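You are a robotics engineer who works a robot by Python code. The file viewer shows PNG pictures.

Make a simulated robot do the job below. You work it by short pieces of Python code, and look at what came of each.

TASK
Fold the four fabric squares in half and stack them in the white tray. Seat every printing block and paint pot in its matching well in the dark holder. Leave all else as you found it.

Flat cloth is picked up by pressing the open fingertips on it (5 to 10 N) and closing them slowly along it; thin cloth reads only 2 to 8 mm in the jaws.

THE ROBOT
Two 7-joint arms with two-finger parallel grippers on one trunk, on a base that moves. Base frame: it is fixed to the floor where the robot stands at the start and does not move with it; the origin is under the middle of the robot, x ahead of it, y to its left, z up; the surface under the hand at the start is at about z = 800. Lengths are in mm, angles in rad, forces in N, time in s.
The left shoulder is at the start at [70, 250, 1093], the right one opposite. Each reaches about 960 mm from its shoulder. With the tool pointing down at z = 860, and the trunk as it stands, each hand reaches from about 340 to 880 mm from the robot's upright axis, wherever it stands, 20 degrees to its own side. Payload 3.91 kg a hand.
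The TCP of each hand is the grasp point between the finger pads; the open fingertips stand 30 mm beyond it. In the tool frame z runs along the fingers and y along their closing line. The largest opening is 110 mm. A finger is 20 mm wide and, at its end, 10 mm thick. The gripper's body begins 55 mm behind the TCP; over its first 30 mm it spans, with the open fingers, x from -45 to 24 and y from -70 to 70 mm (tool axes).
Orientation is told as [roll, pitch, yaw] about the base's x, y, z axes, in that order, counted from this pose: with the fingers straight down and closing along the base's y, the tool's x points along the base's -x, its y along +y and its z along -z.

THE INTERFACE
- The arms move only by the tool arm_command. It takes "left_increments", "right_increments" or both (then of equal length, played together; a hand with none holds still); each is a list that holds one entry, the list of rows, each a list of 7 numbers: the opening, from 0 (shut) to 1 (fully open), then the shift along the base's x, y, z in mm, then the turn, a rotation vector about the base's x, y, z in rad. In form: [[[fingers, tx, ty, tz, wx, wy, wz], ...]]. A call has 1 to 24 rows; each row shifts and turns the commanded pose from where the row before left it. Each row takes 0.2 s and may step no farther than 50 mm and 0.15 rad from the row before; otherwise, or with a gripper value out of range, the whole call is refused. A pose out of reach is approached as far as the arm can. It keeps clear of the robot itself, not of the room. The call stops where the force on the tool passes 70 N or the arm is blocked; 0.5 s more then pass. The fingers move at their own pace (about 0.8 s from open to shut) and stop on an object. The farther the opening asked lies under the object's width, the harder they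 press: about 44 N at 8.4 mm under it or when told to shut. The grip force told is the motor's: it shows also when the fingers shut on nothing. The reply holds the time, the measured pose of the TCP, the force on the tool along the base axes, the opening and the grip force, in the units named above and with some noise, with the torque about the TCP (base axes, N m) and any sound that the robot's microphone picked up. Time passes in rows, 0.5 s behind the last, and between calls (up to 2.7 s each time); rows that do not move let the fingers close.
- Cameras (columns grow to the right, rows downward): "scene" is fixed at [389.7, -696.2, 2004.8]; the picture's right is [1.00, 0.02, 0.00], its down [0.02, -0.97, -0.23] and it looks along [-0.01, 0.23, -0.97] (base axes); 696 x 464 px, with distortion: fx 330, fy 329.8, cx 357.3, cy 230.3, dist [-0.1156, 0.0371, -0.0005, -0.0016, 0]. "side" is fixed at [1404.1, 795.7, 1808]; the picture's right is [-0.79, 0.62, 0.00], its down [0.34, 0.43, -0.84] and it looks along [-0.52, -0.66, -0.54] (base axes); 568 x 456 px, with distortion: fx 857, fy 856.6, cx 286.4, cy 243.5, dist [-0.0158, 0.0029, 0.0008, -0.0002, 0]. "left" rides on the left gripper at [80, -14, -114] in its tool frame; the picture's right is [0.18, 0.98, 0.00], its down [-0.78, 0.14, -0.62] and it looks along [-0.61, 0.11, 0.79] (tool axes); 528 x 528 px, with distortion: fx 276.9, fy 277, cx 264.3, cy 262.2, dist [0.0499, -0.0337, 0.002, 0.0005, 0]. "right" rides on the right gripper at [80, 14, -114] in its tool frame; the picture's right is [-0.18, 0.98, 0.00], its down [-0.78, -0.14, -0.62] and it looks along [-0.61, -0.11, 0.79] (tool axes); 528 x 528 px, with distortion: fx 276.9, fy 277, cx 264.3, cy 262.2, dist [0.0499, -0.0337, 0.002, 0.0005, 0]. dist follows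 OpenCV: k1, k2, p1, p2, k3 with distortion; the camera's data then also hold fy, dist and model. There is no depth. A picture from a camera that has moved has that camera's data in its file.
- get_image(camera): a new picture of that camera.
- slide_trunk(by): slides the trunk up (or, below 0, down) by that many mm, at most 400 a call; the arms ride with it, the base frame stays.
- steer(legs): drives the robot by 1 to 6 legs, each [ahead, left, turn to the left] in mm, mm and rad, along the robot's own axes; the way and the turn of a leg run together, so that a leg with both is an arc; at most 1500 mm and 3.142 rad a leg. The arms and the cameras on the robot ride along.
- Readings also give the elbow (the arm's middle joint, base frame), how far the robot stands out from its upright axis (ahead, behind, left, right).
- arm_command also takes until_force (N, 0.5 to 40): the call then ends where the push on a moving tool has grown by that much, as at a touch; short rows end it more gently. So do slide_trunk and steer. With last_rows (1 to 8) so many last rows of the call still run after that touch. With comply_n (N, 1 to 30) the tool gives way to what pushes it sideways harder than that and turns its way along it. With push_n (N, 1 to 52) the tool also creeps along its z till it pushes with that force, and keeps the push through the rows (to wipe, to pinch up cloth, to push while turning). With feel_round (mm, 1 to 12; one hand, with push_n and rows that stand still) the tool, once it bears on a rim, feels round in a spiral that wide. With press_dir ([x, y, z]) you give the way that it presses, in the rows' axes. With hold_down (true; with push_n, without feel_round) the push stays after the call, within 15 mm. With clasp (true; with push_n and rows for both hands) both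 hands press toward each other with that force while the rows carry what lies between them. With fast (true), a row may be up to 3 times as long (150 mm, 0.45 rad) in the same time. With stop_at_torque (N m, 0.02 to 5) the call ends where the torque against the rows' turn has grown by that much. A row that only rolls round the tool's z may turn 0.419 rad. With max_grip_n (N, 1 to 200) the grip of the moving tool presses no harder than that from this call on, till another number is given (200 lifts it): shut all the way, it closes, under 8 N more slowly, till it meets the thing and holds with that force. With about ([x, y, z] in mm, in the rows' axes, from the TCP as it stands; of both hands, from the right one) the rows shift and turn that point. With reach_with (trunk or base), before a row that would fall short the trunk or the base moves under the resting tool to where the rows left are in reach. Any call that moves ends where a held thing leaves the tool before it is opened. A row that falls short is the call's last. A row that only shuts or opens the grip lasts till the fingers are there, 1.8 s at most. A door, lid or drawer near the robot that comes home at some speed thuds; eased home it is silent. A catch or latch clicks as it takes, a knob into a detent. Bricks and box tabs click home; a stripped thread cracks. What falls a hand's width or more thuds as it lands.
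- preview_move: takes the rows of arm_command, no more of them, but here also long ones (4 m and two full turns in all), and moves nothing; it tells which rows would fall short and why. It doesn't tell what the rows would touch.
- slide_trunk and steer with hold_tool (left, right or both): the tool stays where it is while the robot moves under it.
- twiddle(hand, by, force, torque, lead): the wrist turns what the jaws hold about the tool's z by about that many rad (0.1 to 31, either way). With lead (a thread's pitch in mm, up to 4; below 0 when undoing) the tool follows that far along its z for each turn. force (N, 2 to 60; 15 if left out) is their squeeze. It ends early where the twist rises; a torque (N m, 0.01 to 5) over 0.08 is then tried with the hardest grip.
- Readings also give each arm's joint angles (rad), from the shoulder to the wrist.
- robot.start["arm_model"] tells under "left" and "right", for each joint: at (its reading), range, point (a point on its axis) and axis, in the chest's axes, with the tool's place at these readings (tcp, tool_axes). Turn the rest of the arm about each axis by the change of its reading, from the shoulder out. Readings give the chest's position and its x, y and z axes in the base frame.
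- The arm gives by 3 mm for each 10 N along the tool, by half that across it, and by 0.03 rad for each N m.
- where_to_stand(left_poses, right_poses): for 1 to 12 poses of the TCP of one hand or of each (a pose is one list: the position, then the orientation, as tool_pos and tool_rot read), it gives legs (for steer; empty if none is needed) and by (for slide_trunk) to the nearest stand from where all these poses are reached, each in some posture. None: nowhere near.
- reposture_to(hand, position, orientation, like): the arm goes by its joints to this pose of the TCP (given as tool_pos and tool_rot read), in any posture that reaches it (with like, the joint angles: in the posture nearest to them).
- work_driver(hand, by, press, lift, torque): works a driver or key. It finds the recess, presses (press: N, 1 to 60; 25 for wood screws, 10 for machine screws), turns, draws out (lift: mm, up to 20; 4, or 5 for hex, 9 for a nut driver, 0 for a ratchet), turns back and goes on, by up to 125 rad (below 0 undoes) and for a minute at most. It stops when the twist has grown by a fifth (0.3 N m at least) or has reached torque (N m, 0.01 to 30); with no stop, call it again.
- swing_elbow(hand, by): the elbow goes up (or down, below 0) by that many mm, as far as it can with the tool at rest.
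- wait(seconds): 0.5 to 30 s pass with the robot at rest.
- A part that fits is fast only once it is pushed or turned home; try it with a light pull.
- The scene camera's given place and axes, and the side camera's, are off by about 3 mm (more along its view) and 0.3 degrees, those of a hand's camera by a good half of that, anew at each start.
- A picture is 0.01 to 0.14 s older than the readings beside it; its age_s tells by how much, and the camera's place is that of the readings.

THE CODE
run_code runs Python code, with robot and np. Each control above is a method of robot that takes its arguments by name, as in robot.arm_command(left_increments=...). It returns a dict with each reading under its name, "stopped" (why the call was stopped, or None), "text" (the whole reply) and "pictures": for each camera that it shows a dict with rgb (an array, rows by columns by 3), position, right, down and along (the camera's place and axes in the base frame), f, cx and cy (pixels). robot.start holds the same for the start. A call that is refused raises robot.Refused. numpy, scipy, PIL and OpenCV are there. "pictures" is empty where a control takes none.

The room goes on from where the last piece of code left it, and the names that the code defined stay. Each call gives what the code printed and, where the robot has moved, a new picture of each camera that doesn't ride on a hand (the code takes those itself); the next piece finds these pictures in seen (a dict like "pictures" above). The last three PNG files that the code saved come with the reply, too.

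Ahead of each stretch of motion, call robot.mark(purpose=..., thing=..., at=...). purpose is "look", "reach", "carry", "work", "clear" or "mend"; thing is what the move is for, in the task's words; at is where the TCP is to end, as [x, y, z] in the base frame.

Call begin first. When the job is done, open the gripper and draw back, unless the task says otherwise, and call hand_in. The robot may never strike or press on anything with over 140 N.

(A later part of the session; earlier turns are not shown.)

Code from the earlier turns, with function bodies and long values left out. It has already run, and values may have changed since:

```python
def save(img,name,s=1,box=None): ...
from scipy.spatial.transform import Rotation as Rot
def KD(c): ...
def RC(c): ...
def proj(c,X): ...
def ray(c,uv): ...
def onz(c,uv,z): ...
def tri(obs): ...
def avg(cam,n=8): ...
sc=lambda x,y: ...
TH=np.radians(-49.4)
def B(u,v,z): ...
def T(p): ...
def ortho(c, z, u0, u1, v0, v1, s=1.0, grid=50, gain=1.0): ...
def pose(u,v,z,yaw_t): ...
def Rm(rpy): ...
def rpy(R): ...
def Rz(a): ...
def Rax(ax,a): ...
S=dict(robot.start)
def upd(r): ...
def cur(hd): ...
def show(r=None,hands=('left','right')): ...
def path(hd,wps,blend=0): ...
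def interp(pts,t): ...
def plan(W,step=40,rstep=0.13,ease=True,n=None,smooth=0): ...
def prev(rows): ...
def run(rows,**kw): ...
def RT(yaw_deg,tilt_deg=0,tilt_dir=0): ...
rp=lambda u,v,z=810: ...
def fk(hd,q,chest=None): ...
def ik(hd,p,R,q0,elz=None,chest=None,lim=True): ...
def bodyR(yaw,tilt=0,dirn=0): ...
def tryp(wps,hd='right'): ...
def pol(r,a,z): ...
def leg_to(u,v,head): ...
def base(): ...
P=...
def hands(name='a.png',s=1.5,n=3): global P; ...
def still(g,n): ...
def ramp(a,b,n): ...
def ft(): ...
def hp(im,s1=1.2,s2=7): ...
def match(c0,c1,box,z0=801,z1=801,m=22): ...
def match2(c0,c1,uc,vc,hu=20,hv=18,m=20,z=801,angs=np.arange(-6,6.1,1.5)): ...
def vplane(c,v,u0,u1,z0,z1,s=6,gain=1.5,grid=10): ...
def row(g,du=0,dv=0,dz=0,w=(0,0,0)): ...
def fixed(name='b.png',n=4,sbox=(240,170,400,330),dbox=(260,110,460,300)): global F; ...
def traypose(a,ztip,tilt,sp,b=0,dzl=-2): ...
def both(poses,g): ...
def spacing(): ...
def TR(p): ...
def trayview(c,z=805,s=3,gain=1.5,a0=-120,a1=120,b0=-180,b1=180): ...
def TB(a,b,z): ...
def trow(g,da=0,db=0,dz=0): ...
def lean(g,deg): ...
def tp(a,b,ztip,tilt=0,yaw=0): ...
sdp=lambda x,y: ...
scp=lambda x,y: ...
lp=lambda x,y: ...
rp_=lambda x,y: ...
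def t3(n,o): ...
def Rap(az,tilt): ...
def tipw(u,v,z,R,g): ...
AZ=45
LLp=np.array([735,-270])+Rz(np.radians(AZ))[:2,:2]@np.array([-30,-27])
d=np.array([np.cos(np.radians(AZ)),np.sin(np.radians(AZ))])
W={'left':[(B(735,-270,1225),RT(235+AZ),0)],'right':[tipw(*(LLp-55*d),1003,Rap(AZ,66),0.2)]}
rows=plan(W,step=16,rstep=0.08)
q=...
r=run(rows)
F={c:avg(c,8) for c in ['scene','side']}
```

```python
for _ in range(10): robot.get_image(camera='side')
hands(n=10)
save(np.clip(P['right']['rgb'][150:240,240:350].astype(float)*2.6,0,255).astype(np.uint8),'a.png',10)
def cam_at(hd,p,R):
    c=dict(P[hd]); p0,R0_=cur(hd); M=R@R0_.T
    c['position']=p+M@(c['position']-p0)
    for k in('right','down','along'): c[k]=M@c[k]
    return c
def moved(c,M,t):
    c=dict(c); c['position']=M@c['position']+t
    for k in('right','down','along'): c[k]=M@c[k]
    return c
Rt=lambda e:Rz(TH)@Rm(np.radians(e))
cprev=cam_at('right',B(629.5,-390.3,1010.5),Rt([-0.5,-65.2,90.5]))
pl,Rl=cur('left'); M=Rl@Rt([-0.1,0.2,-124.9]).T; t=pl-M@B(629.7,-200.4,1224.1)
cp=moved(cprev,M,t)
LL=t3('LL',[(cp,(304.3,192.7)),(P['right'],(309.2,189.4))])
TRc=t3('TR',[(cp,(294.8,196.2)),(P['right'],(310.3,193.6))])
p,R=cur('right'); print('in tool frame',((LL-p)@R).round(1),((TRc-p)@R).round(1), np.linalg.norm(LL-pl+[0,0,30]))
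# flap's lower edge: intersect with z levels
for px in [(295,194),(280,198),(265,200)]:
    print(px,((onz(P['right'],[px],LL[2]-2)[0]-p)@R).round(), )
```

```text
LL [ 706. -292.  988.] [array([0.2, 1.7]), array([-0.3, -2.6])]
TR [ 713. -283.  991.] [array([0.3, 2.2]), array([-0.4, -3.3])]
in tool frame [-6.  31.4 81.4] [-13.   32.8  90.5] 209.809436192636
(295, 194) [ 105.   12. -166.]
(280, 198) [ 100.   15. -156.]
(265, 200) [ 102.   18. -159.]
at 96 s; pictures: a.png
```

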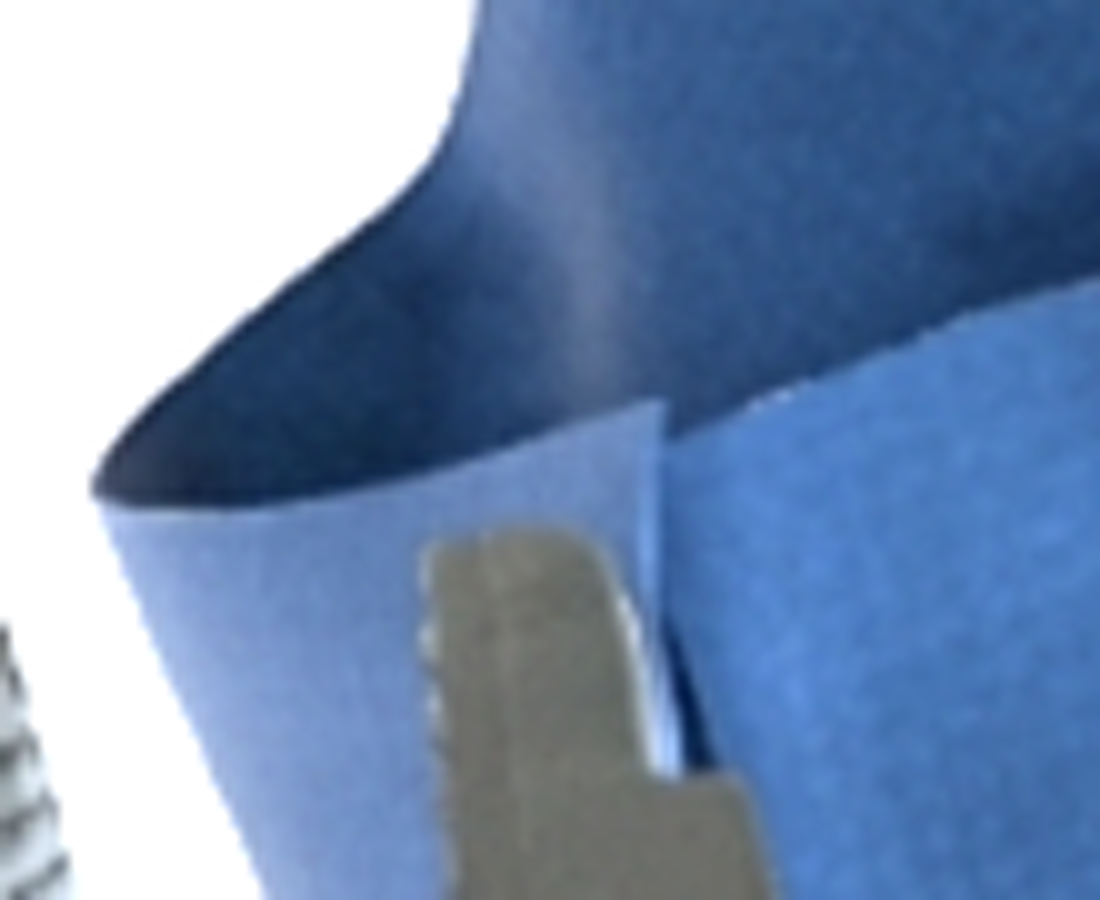

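```python
Rg=Rap(34,66)
W={'right':[(LL-Rg@np.array([6,3,48]),Rg,0.2)]}
rows=plan(W,step=14,rstep=0.08); r=prev(rows)
if 'short' not in r['text']:
    robot.mark(purpose='mend',thing='blue fabric square',at=list(map(float,LL-Rg@np.array([6,3,14]))))
    r=run(rows); show(r); hands(n=6)
    save(np.clip(P['right']['rgb'][130:280,190:350].astype(float)*2.6,0,255).astype(np.uint8),'b.png',6)
    print(proj(P['right'],LL))
```

```text
every row is in reach
stopped: None t 97.7 []
left uvz [ 735.3 -269.6 1224.8] rpy_t [ -0.1   0.  -80.2] F [-0.3, 0.0, -0.1] w 2.0 g 43.9 j [ 2.32 -0.06 -2.25  0.8  -0.59  1.7   2.39] elb [ 432.  -57. 1354.]
right uvz [ 674.2 -317.9 1012.6] rpy_t [  0.1 -65.8  34.2] F [-0.7, 0.1, -0.1] w 22.1 g 0.1 j [ 2.35  0.39 -2.51  2.13  0.04 -0.6   2.34] elb [ 408. -661. 1343.]
[268.89752744 198.91119833]
at 98 s; pictures: scene, side, a.png, b.png
```

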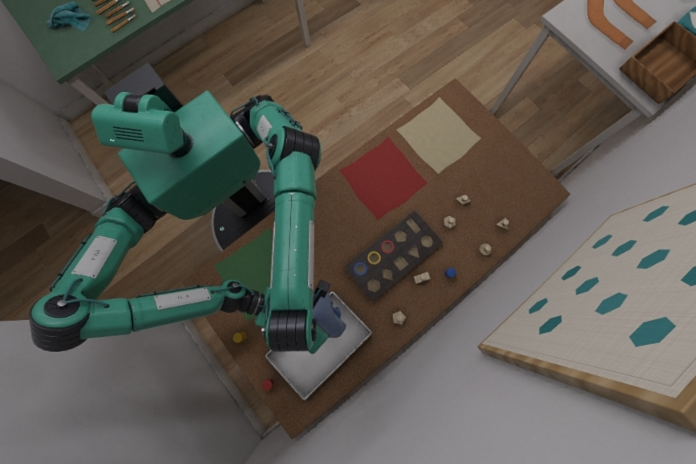

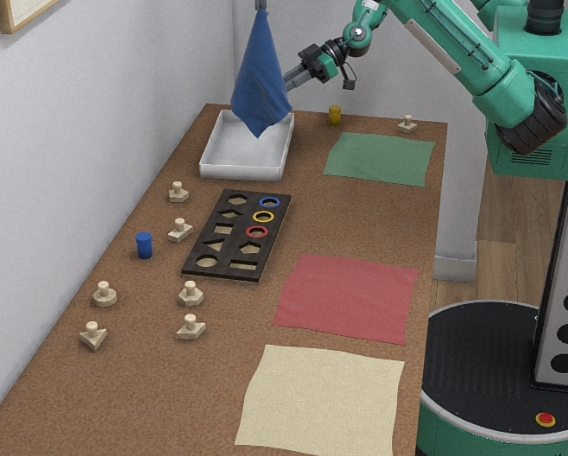

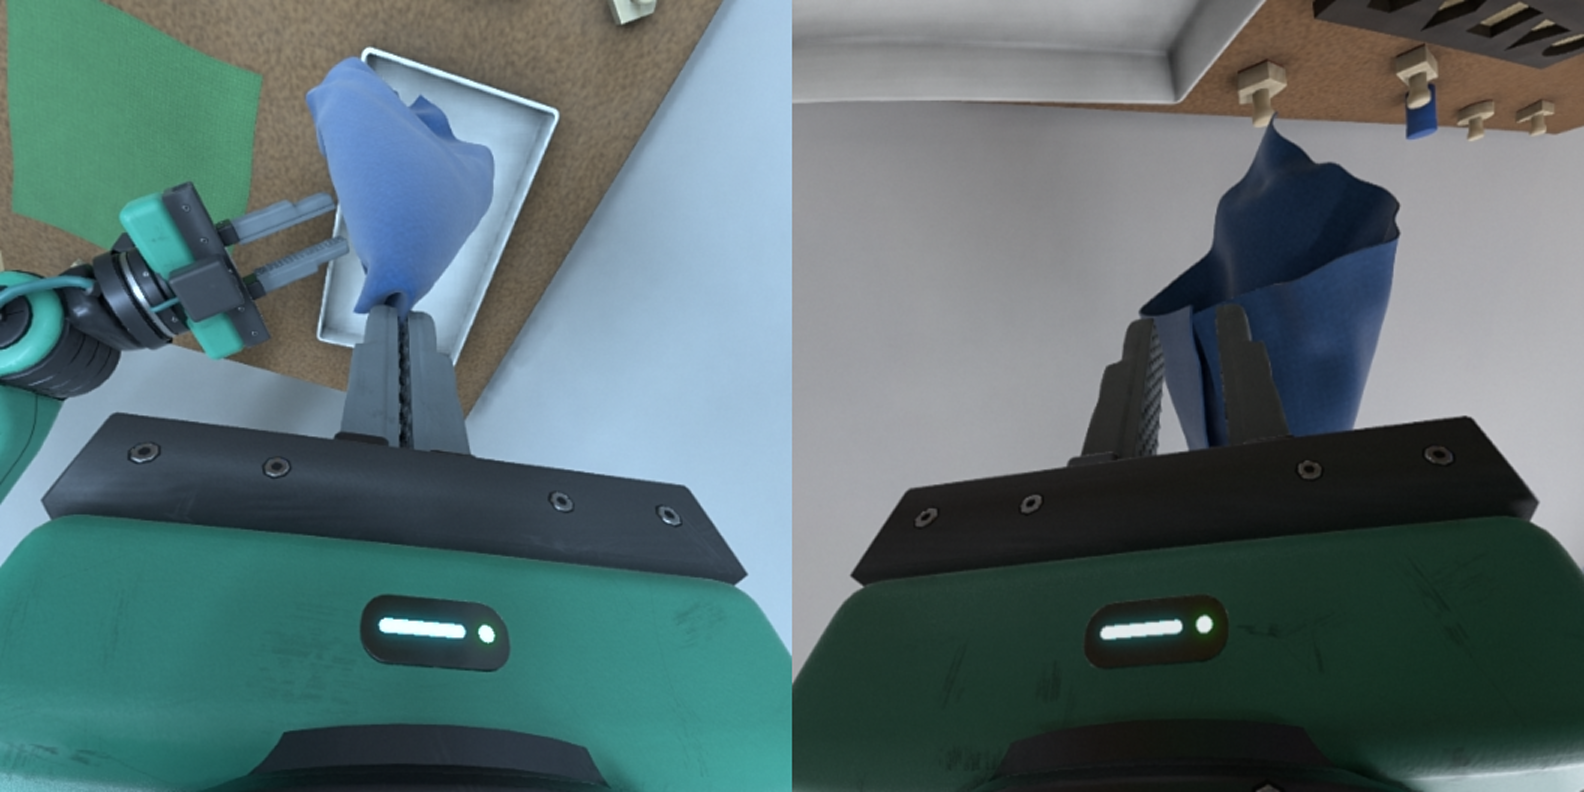

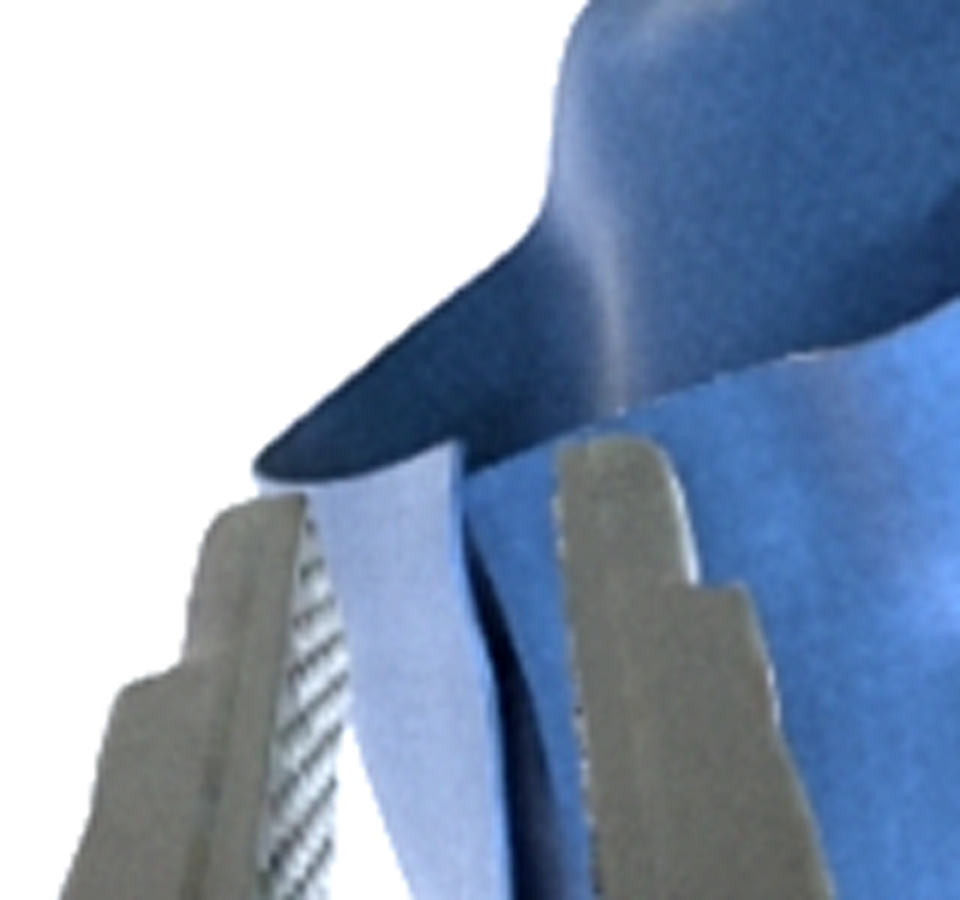

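```python
LL2=t3('LL',[(cp,(304.3,192.7)),(P['right'],(266.0,203.2))])
p,R=cur('right'); print(((LL2-p)@R).round(1))
LL2=LL2+[0,0,1]
rows=plan({'right':[(LL2-Rg@np.array([6,3,14]),Rg,0.2)]},step=9)
r=run(rows); show(r); hands(n=6)
save(np.clip(P['right']['rgb'][130:300,190:350].astype(float)*2.6,0,255).astype(np.uint8),'b.png',6)
```

```text
LL [ 708. -294.  988.] [array([0.3, 1.9]), array([-0.5, -3.4])]
[ 5.  1. 48.]
stopped: None t 99.3 []
left uvz [ 735.1 -269.9 1225. ] rpy_t [ -0.1   0.1 -80.3] F [-0.3, -0.3, 0.0] w 2.0 g 44.4 j [ 2.32 -0.06 -2.25  0.8  -0.59  1.69  2.39] elb [ 432.  -57. 1356.]
right uvz [ 701.3 -301.1 1001.1] rpy_t [  0.2 -65.9  33.7] F [-1.0, 0.1, -0.1] w 22.1 g 0.0 j [ 2.2   0.43 -2.37  2.04  0.17 -0.6   2.12] elb [ 437. -673. 1299.]
at 100 s; pictures: scene, side, a.png, b.png
```

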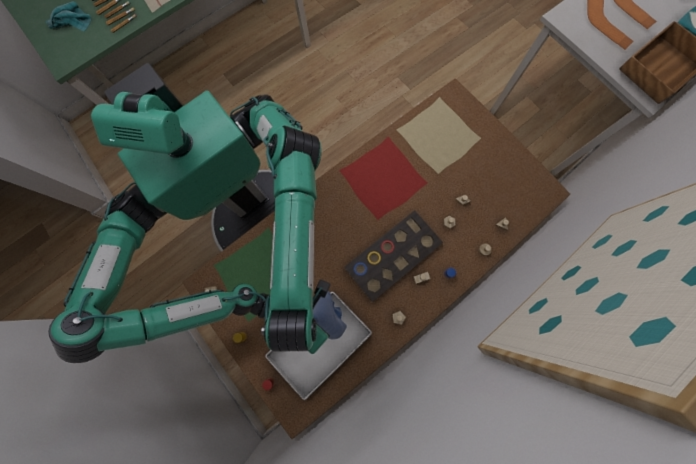

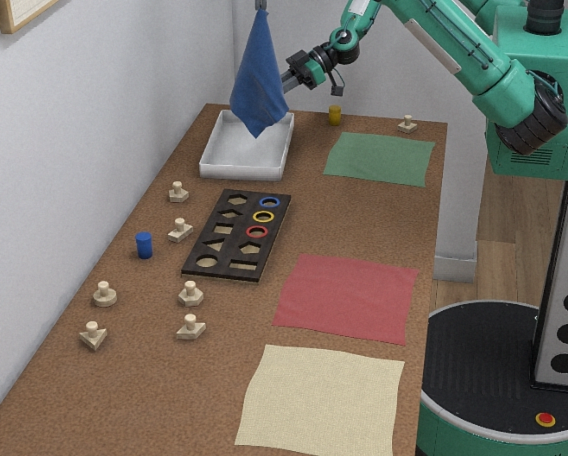

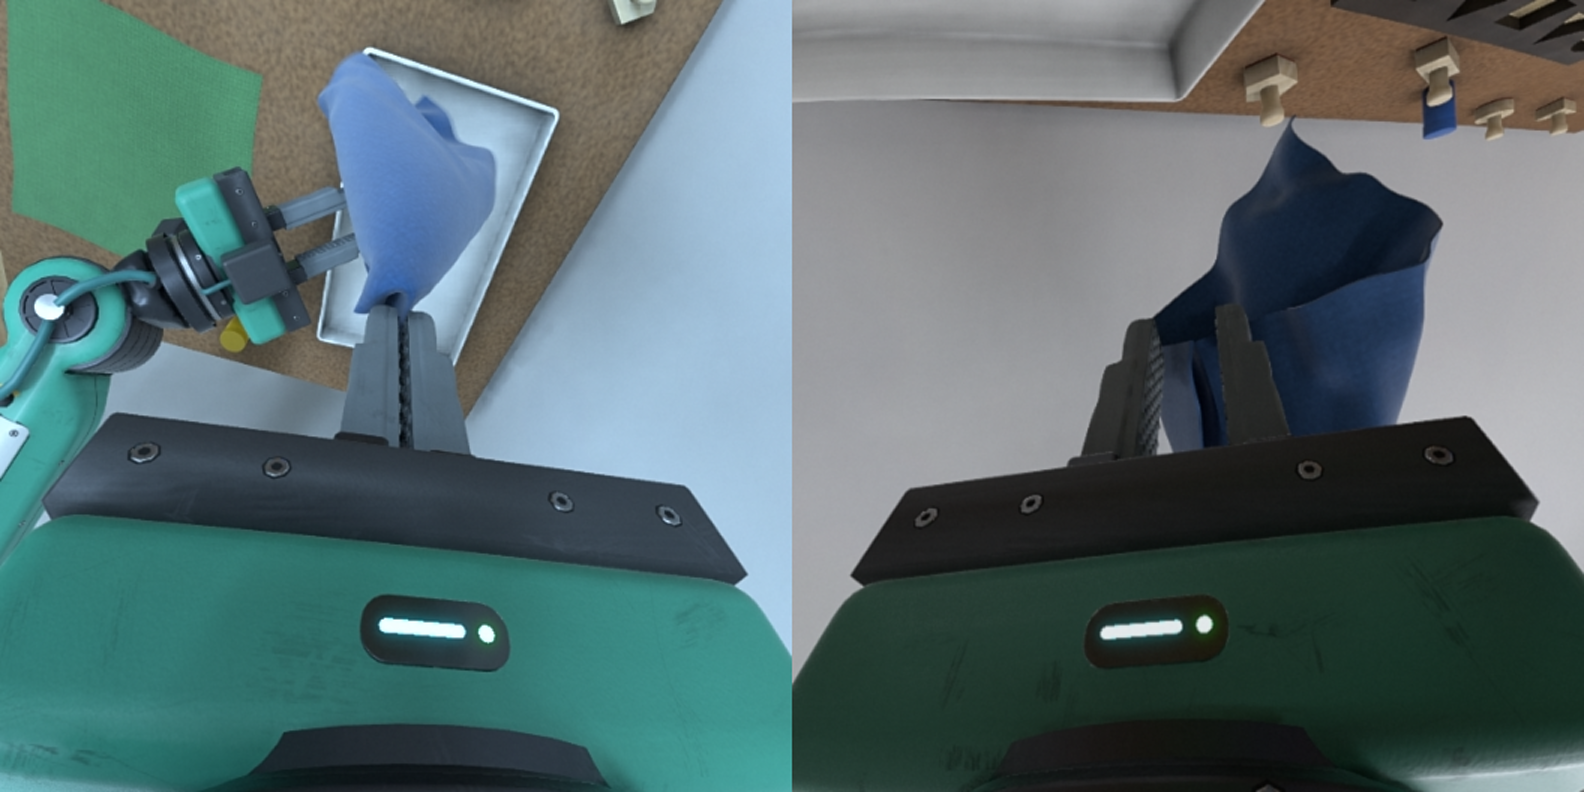

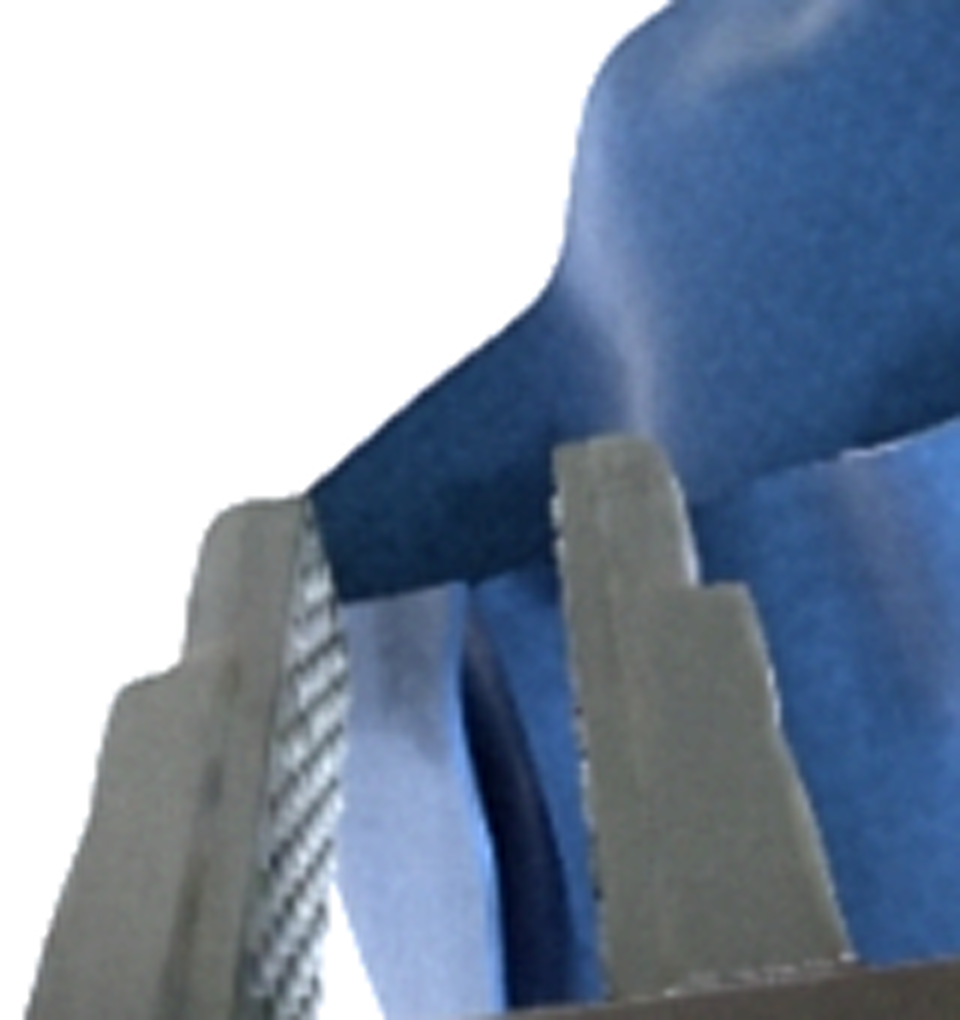

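```python
p,R=cur('right'); c=P['right']; d=ray(c,(267.5,227))[0]@R; o=(c['position']-p)@R
for x in (8,6,4,2,0): print((o+d*(x-o[0])/d[0]).round(1))
adv=R[:,2]*4
r=run({'right':[[0.2]+list(map(float,adv))+[0,0,0]]+still(0,2)}); show(r); hands(n=6)
save(np.clip(P['right']['rgb'][130:300,190:350].astype(float)*2.6,0,255).astype(np.uint8),'b.png',6)
```

```text
[8.  2.4 9.9]
[ 6.   2.1 13.3]
[ 4.   1.7 16.7]
[ 2.   1.4 20.1]
[ 0.   1.1 23.5]
stopped: None t 100.8 []
left uvz [ 735.  -269.6 1225. ] rpy_t [ -0.1   0.  -80.3] F [-0.2, -0.2, 0.1] w 2.0 g 43.7 j [ 2.32 -0.06 -2.25  0.8  -0.59  1.69  2.39] elb [ 432.  -57. 1355.]
right uvz [ 704.4 -298.6  999.9] rpy_t [  0.3 -65.8  33.6] F [-0.9, 0.4, 0.0] w 1.7 g 43.6 j [ 2.18  0.44 -2.35  2.02  0.19 -0.6   2.08] elb [ 440. -676. 1292.]
at 101 s; pictures: scene, side, a.png, b.png
```

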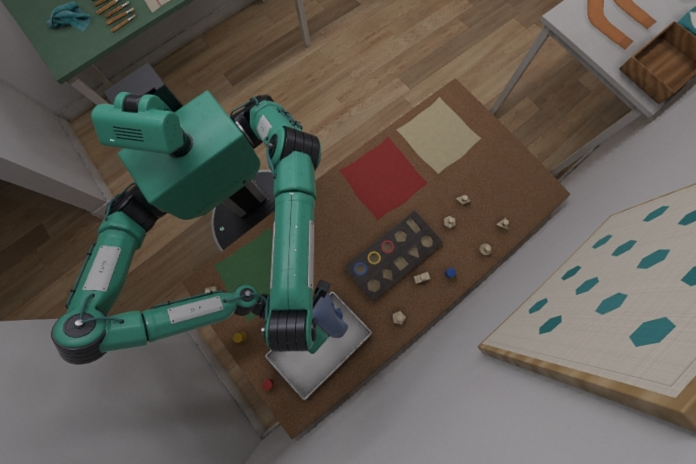

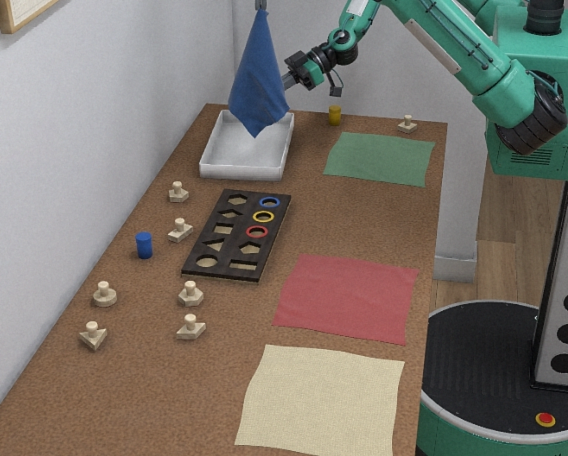

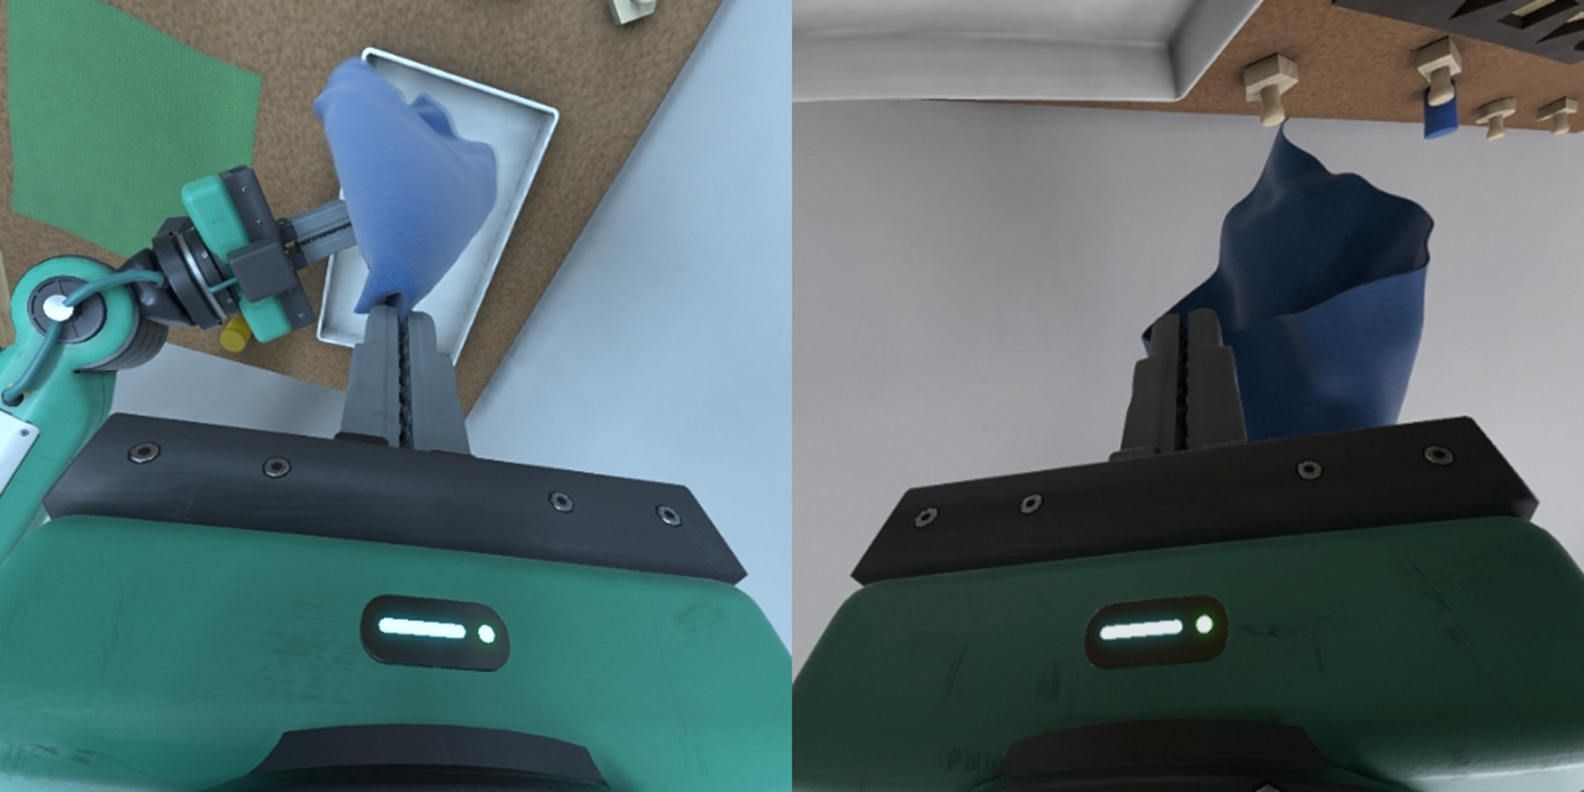

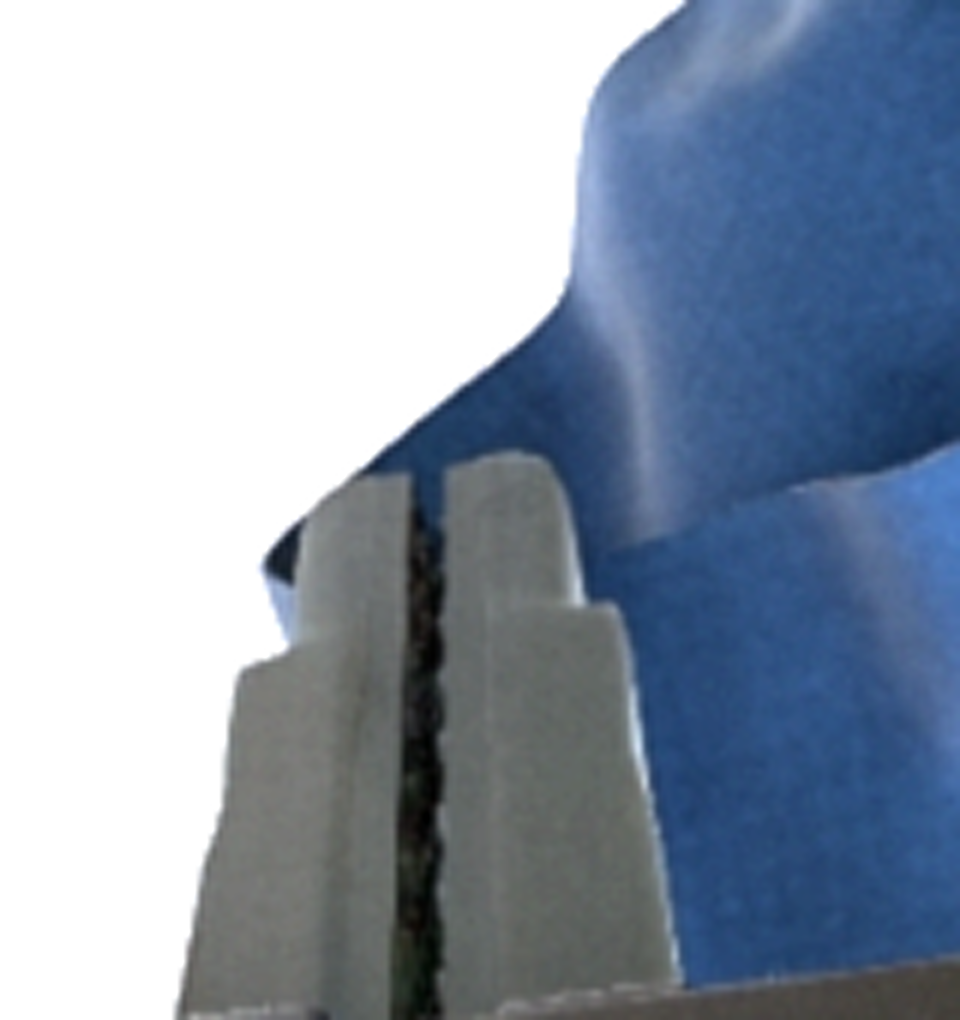

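```python
def tw(p,R,g=0): return (p-30*R[:,2],R,g)
W={'left':[tw(B(730,-262,1178),RT(255)),tw(B(724,-256,1150),RT(225)),tw(B(718,-256,1125),RT(200)),tw(TB(-62,88,1108),RT(185))],
   'right':[tw(B(715,-340,1000),Rap(62,62)),tw(B(720,-400,1022),Rap(85,48)),tw(B(728,-440,1065),Rap(93,25)),tw(TB(-62,-112,1110),RT(95))]}
rows=plan(W,step=24,rstep=0.135); print(len(rows['left'])); r=prev(rows)
def tipdist(rows):
    ps={}
    for hd in rows:
        p,R=cur(hd); l=[]
        for rw in rows[hd]:
            p=p+rw[1:4]; R=Rot.from_rotvec(rw[4:]).as_matrix()@R; l.append(p+30*R[:,2])
        ps[hd]=np.array(l)
    return np.linalg.norm(ps['left']-ps['right'],axis=1).round()
print(tipdist(rows))
```

```text
16
every row is in reach
[205. 201. 197. 195. 192. 190. 189. 191. 191. 189. 190. 194. 194. 196.
 199. 200.]
at 101 s; pictures: scene, side
```

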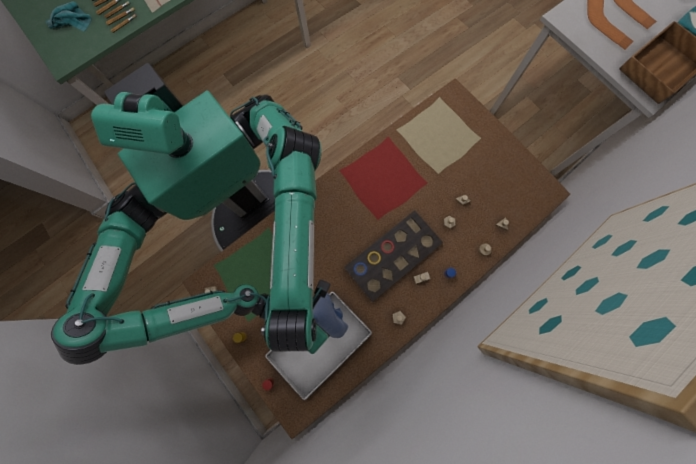

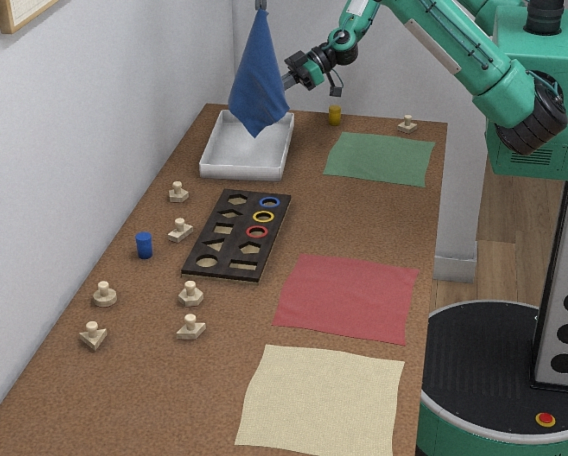

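```python
robot.mark(purpose='work',thing='blue fabric square',at=list(map(float,W['left'][-1][0])))
rows=plan(W,step=20,rstep=0.11)
r=run(rows); show(r); ft()
for _ in range(10): robot.get_image(camera='side')
hands(); fixed(sbox=(240,260,390,410),dbox=(170,0,370,200))
```

```text
stopped: None t 105.8 []
left uvz [ 716.5 -258.5 1138. ] rpy_t [   0.    -0.3 -174.4] F [-0.3, -0.3, 0.5] w 2.0 g 44.1 j [ 2.21  0.12 -2.02  1.14 -0.86  1.56  0.96] elb [ 459.   13. 1322.]
right uvz [ 734.3 -458.6 1139.7] rpy_t [-0.1 -0.1 95. ] F [-0.1, 0.2, -0.1] w 1.7 g 43.7 j [ 2.29  0.41 -2.18  1.26 -0.88  1.54  2.11] elb [ 419. -663. 1329.]
left F [ 0.  -0.4  0.5] M [0.049 0.011 0.04 ]
right F [-0.2  0.1 -0.1] M [-0.018 -0.037 -0.07 ]
at 106 s; pictures: scene, side, a.png, b.png
```

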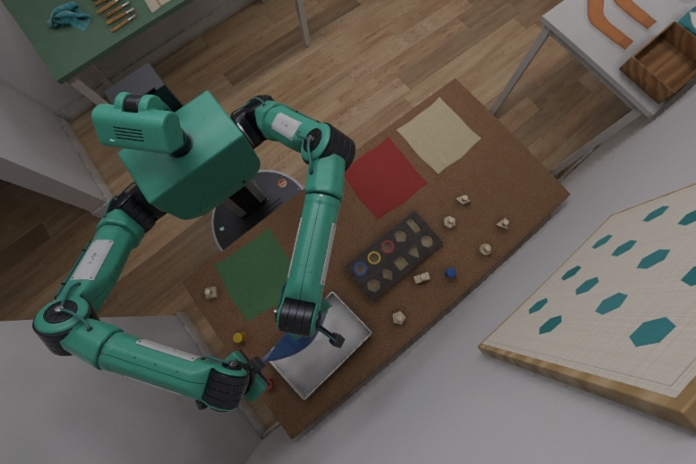

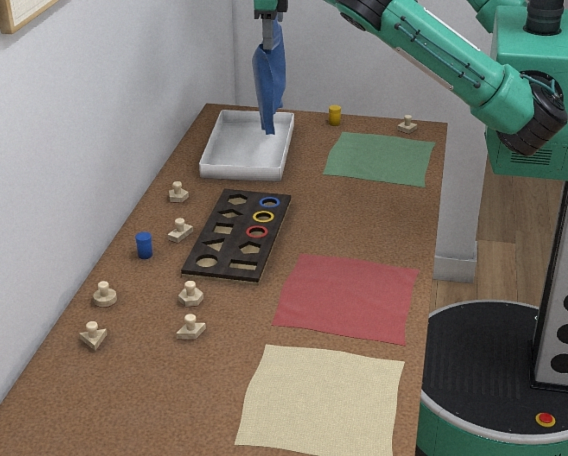

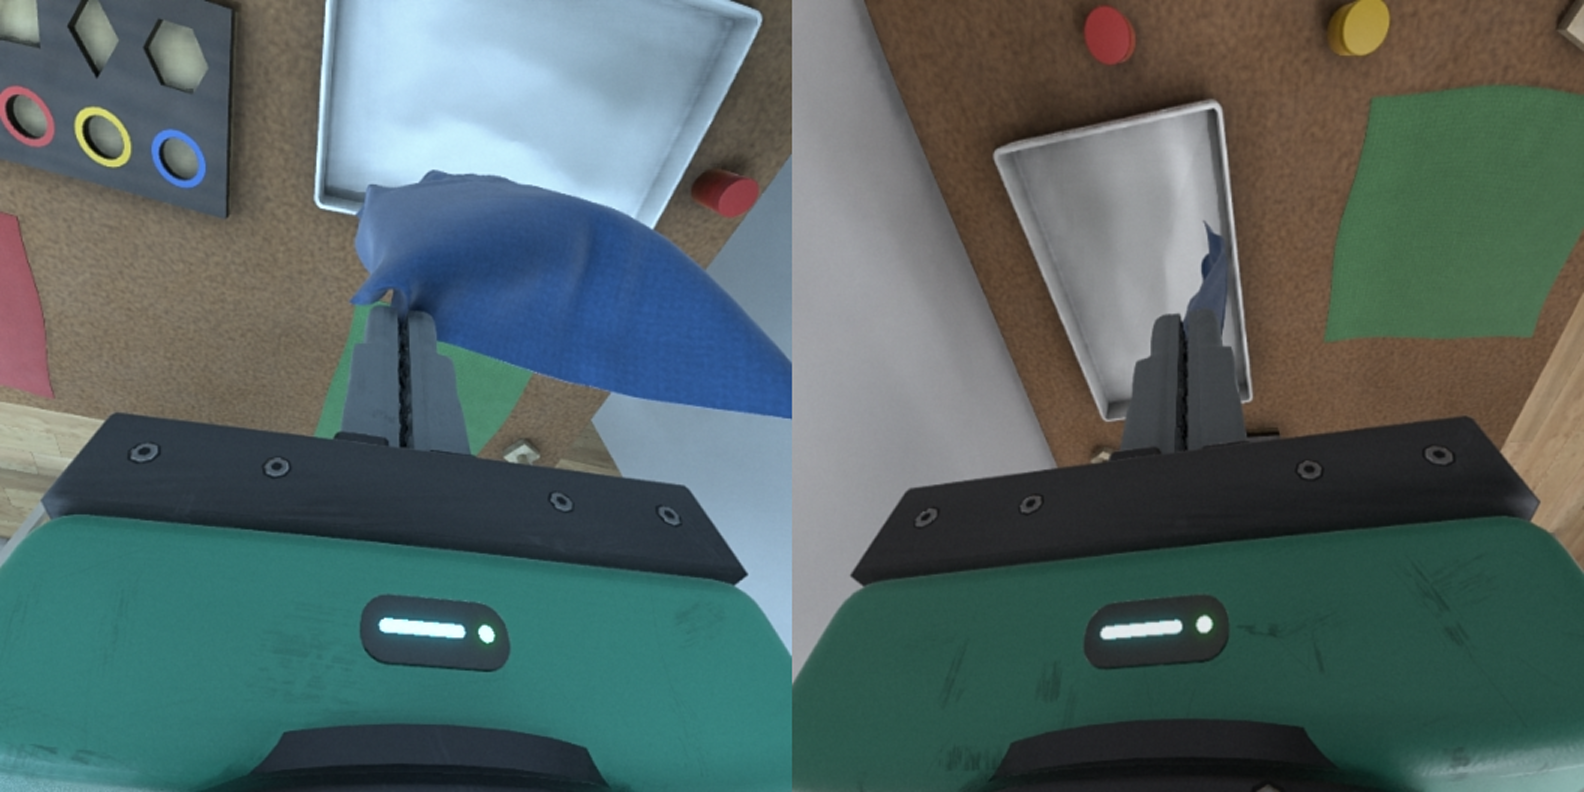

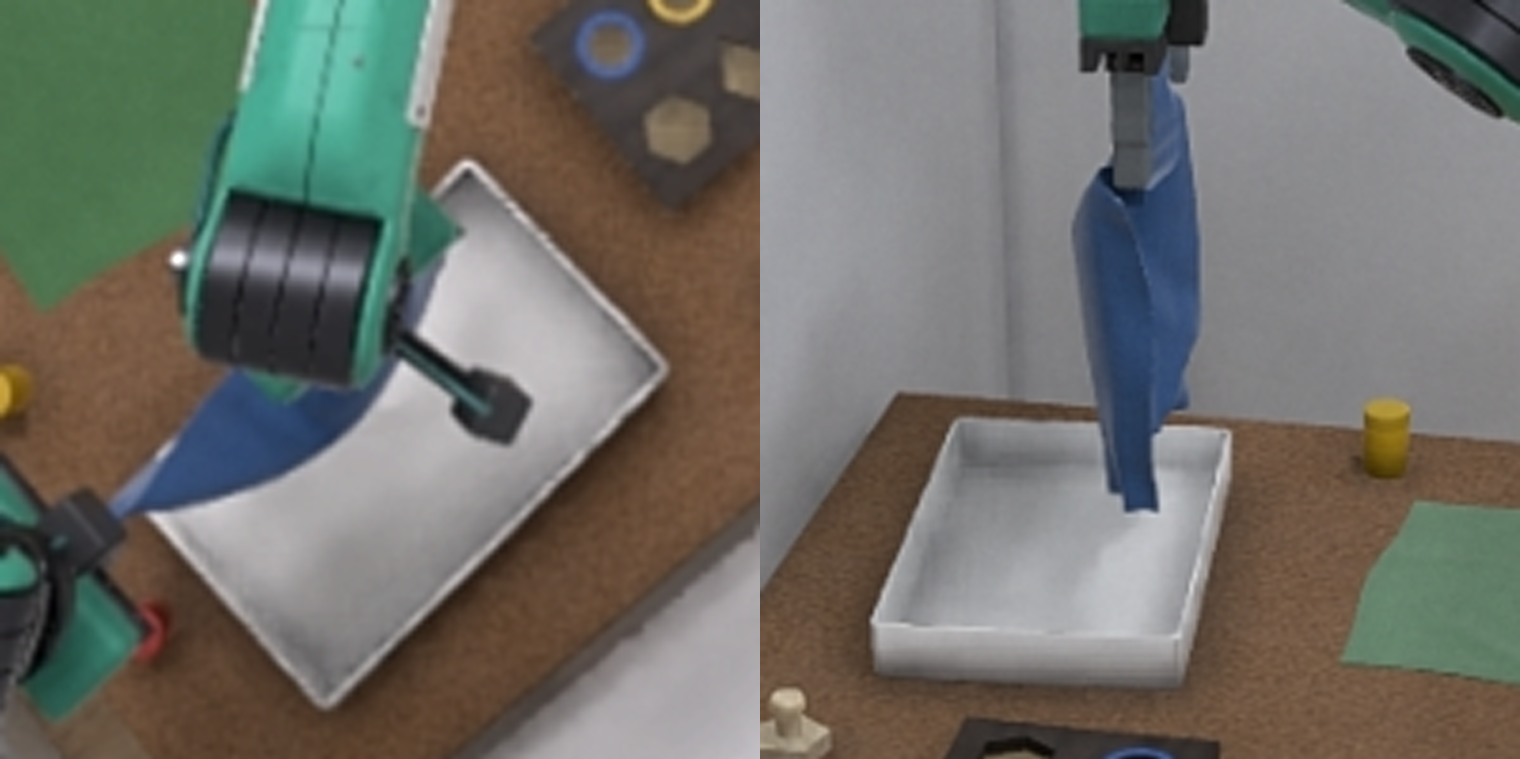

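```python
F={c:avg(c,10) for c in ['scene','side']}; hands(n=6)
save(np.clip(F['side']['rgb'][10:150,235:305]*1.5,0,255).astype(np.uint8),'a.png',7)
save(np.hstack([np.clip(P['left']['rgb'][90:270,210:400]*1.1,0,255).astype(np.uint8),np.clip(P['right']['rgb'][110:290,200:340]*1.8,0,255).astype(np.uint8)]),'b.png',4.6)
X,e=tri([(P['right'],(275,148)),(F['side'],(282,107))]); print(TR(X).round(),e)
for z in (860,870,880): print(TR(onz(F['side'],[(274.7,134),(266.5,134),(262.5,129)],z)).round())
```

```text
[-70. -90. 892.] [array([ 0.2, -0.1]), array([-0.1, -0. ])]
[[-63.   5. 860.]
 [-42.   7. 860.]
 [-28. -21. 860.]]
[[-65.  25. 870.]
 [-45.  28. 870.]
 [-31.   0. 870.]]
[[-68.  46. 880.]
 [-48.  48. 880.]
 [-34.  21. 880.]]
at 106 s; pictures: a.png, b.png
```

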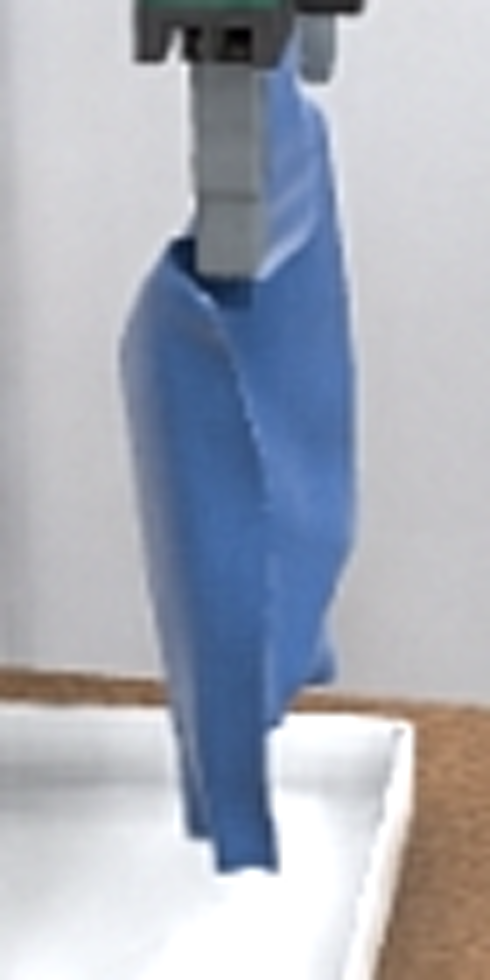

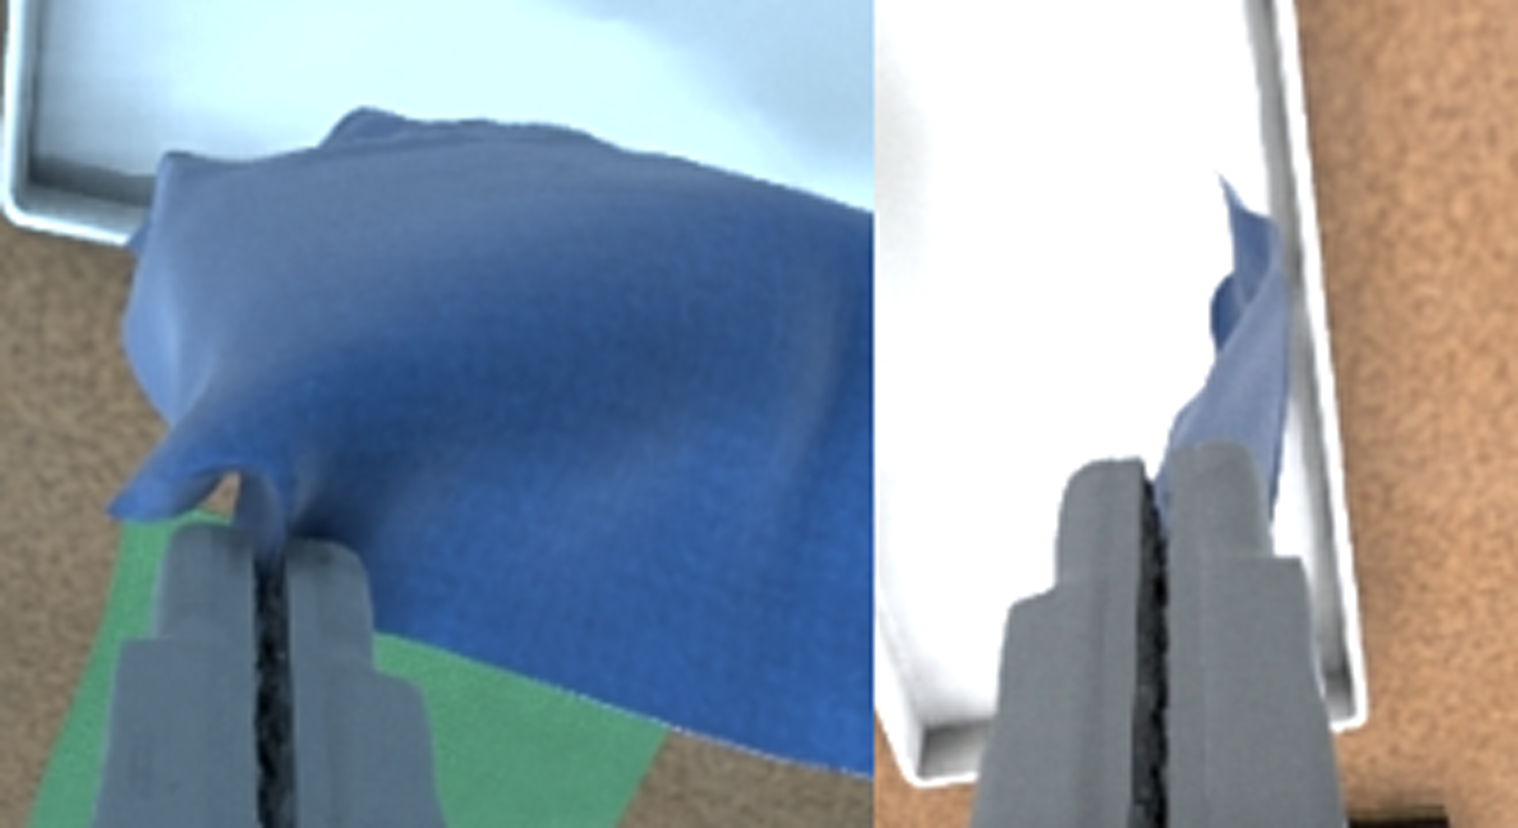

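```python
L2=lambda x,y:(210+(x+.5)/4.6-.5,90+(y+.5)/4.6-.5)
S2=lambda x,y:(235+(x+.5)/7-.5,10+(y+.5)/7-.5)
for n,a,b in [('corner',L2(128,245),S2(278,872)),('curl',L2(163,153),S2(218,872)),('bulge',L2(360,108),S2(186,836))]:
    X,e=tri([(P['left'],a),(F['side'],b)]); print(n,TR(X).round(),e)
print(TR(cur('left')[0]),TR(cur('right')[0]))
```

```text
corner [-76. 119. 915.] [array([-0. , -0.3]), array([ 0.1, -0. ])]
curl [-55. 113. 911.] [array([-0. , -0.2]), array([ 0.1, -0. ])]
bulge [-38.  68. 902.] [array([ 0. , -0.4]), array([ 0.2, -0. ])]
[ -62.01110347   88.19701809 1138.        ] [ -61.7099984  -112.63547265 1139.7       ]
at 106 s; pictures: none, as the robot has not moved
```

```python
def pair(a,z,tilt,dzl,bl,br,yl=0,yr=0,dal=0): return {'left':tp(a+dal,bl,z+dzl,tilt,yl),'right':tp(a,br,z,tilt,yr)}
ps=[pair(-72,1060,0,-20,88,-116,75),pair(-72,1034,0,-20,88,-116,72),pair(-60,1019,1,-20,88,-116,72),pair(-36,1001,3,-19,88,-116,74),pair(20,950,9,-16,88,-116,80),pair(72,900,14,-14,88,-116,85)]
rows=plan(both(ps,0),step=15,smooth=1); print(len(rows['left']),tipdist(rows)); r=prev(rows)
if 'short' not in r['text']:
    robot.mark(purpose='work',thing='blue fabric square',at=list(map(float,ps[-1]['left'][0])))
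    r=run(rows); show(r); hands(); fixed(sbox=(250,270,390,410),dbox=(170,40,340,200))
    save(np.hstack([trayview(P['left'],807,gain=1,s=2.2),trayview(P['right'],807,s=2.2,gain=1.2)]),'c.png')
```

```text
21 [201. 202. 203. 204. 204. 205. 205. 205. 205. 205. 205. 205. 205. 205.
 205. 205. 205. 205. 204. 204. 204.]
every row is in reach
stopped: None t 110.8 []
left uvz [ 842.7 -247.7  914.3] rpy_t [ -0.9  14.  179.5] F [-0.7, -0.2, 0.5] w 2.0 g 44.0 j [ 1.86  0.05 -2.17  0.98 -1.18  1.12  0.82] elb [ 519.  -16. 1196.]
right uvz [ 861.1 -450.3  928.7] rpy_t [-14.1  -0.1  95.2] F [0.0, 0.4, 0.1] w 1.7 g 44.1 j [ 1.9   0.34 -2.18  1.08 -1.18  1.09  2.1 ] elb [ 498. -635. 1204.]
at 111 s; pictures: scene, side, a.png, b.png, c.png
```

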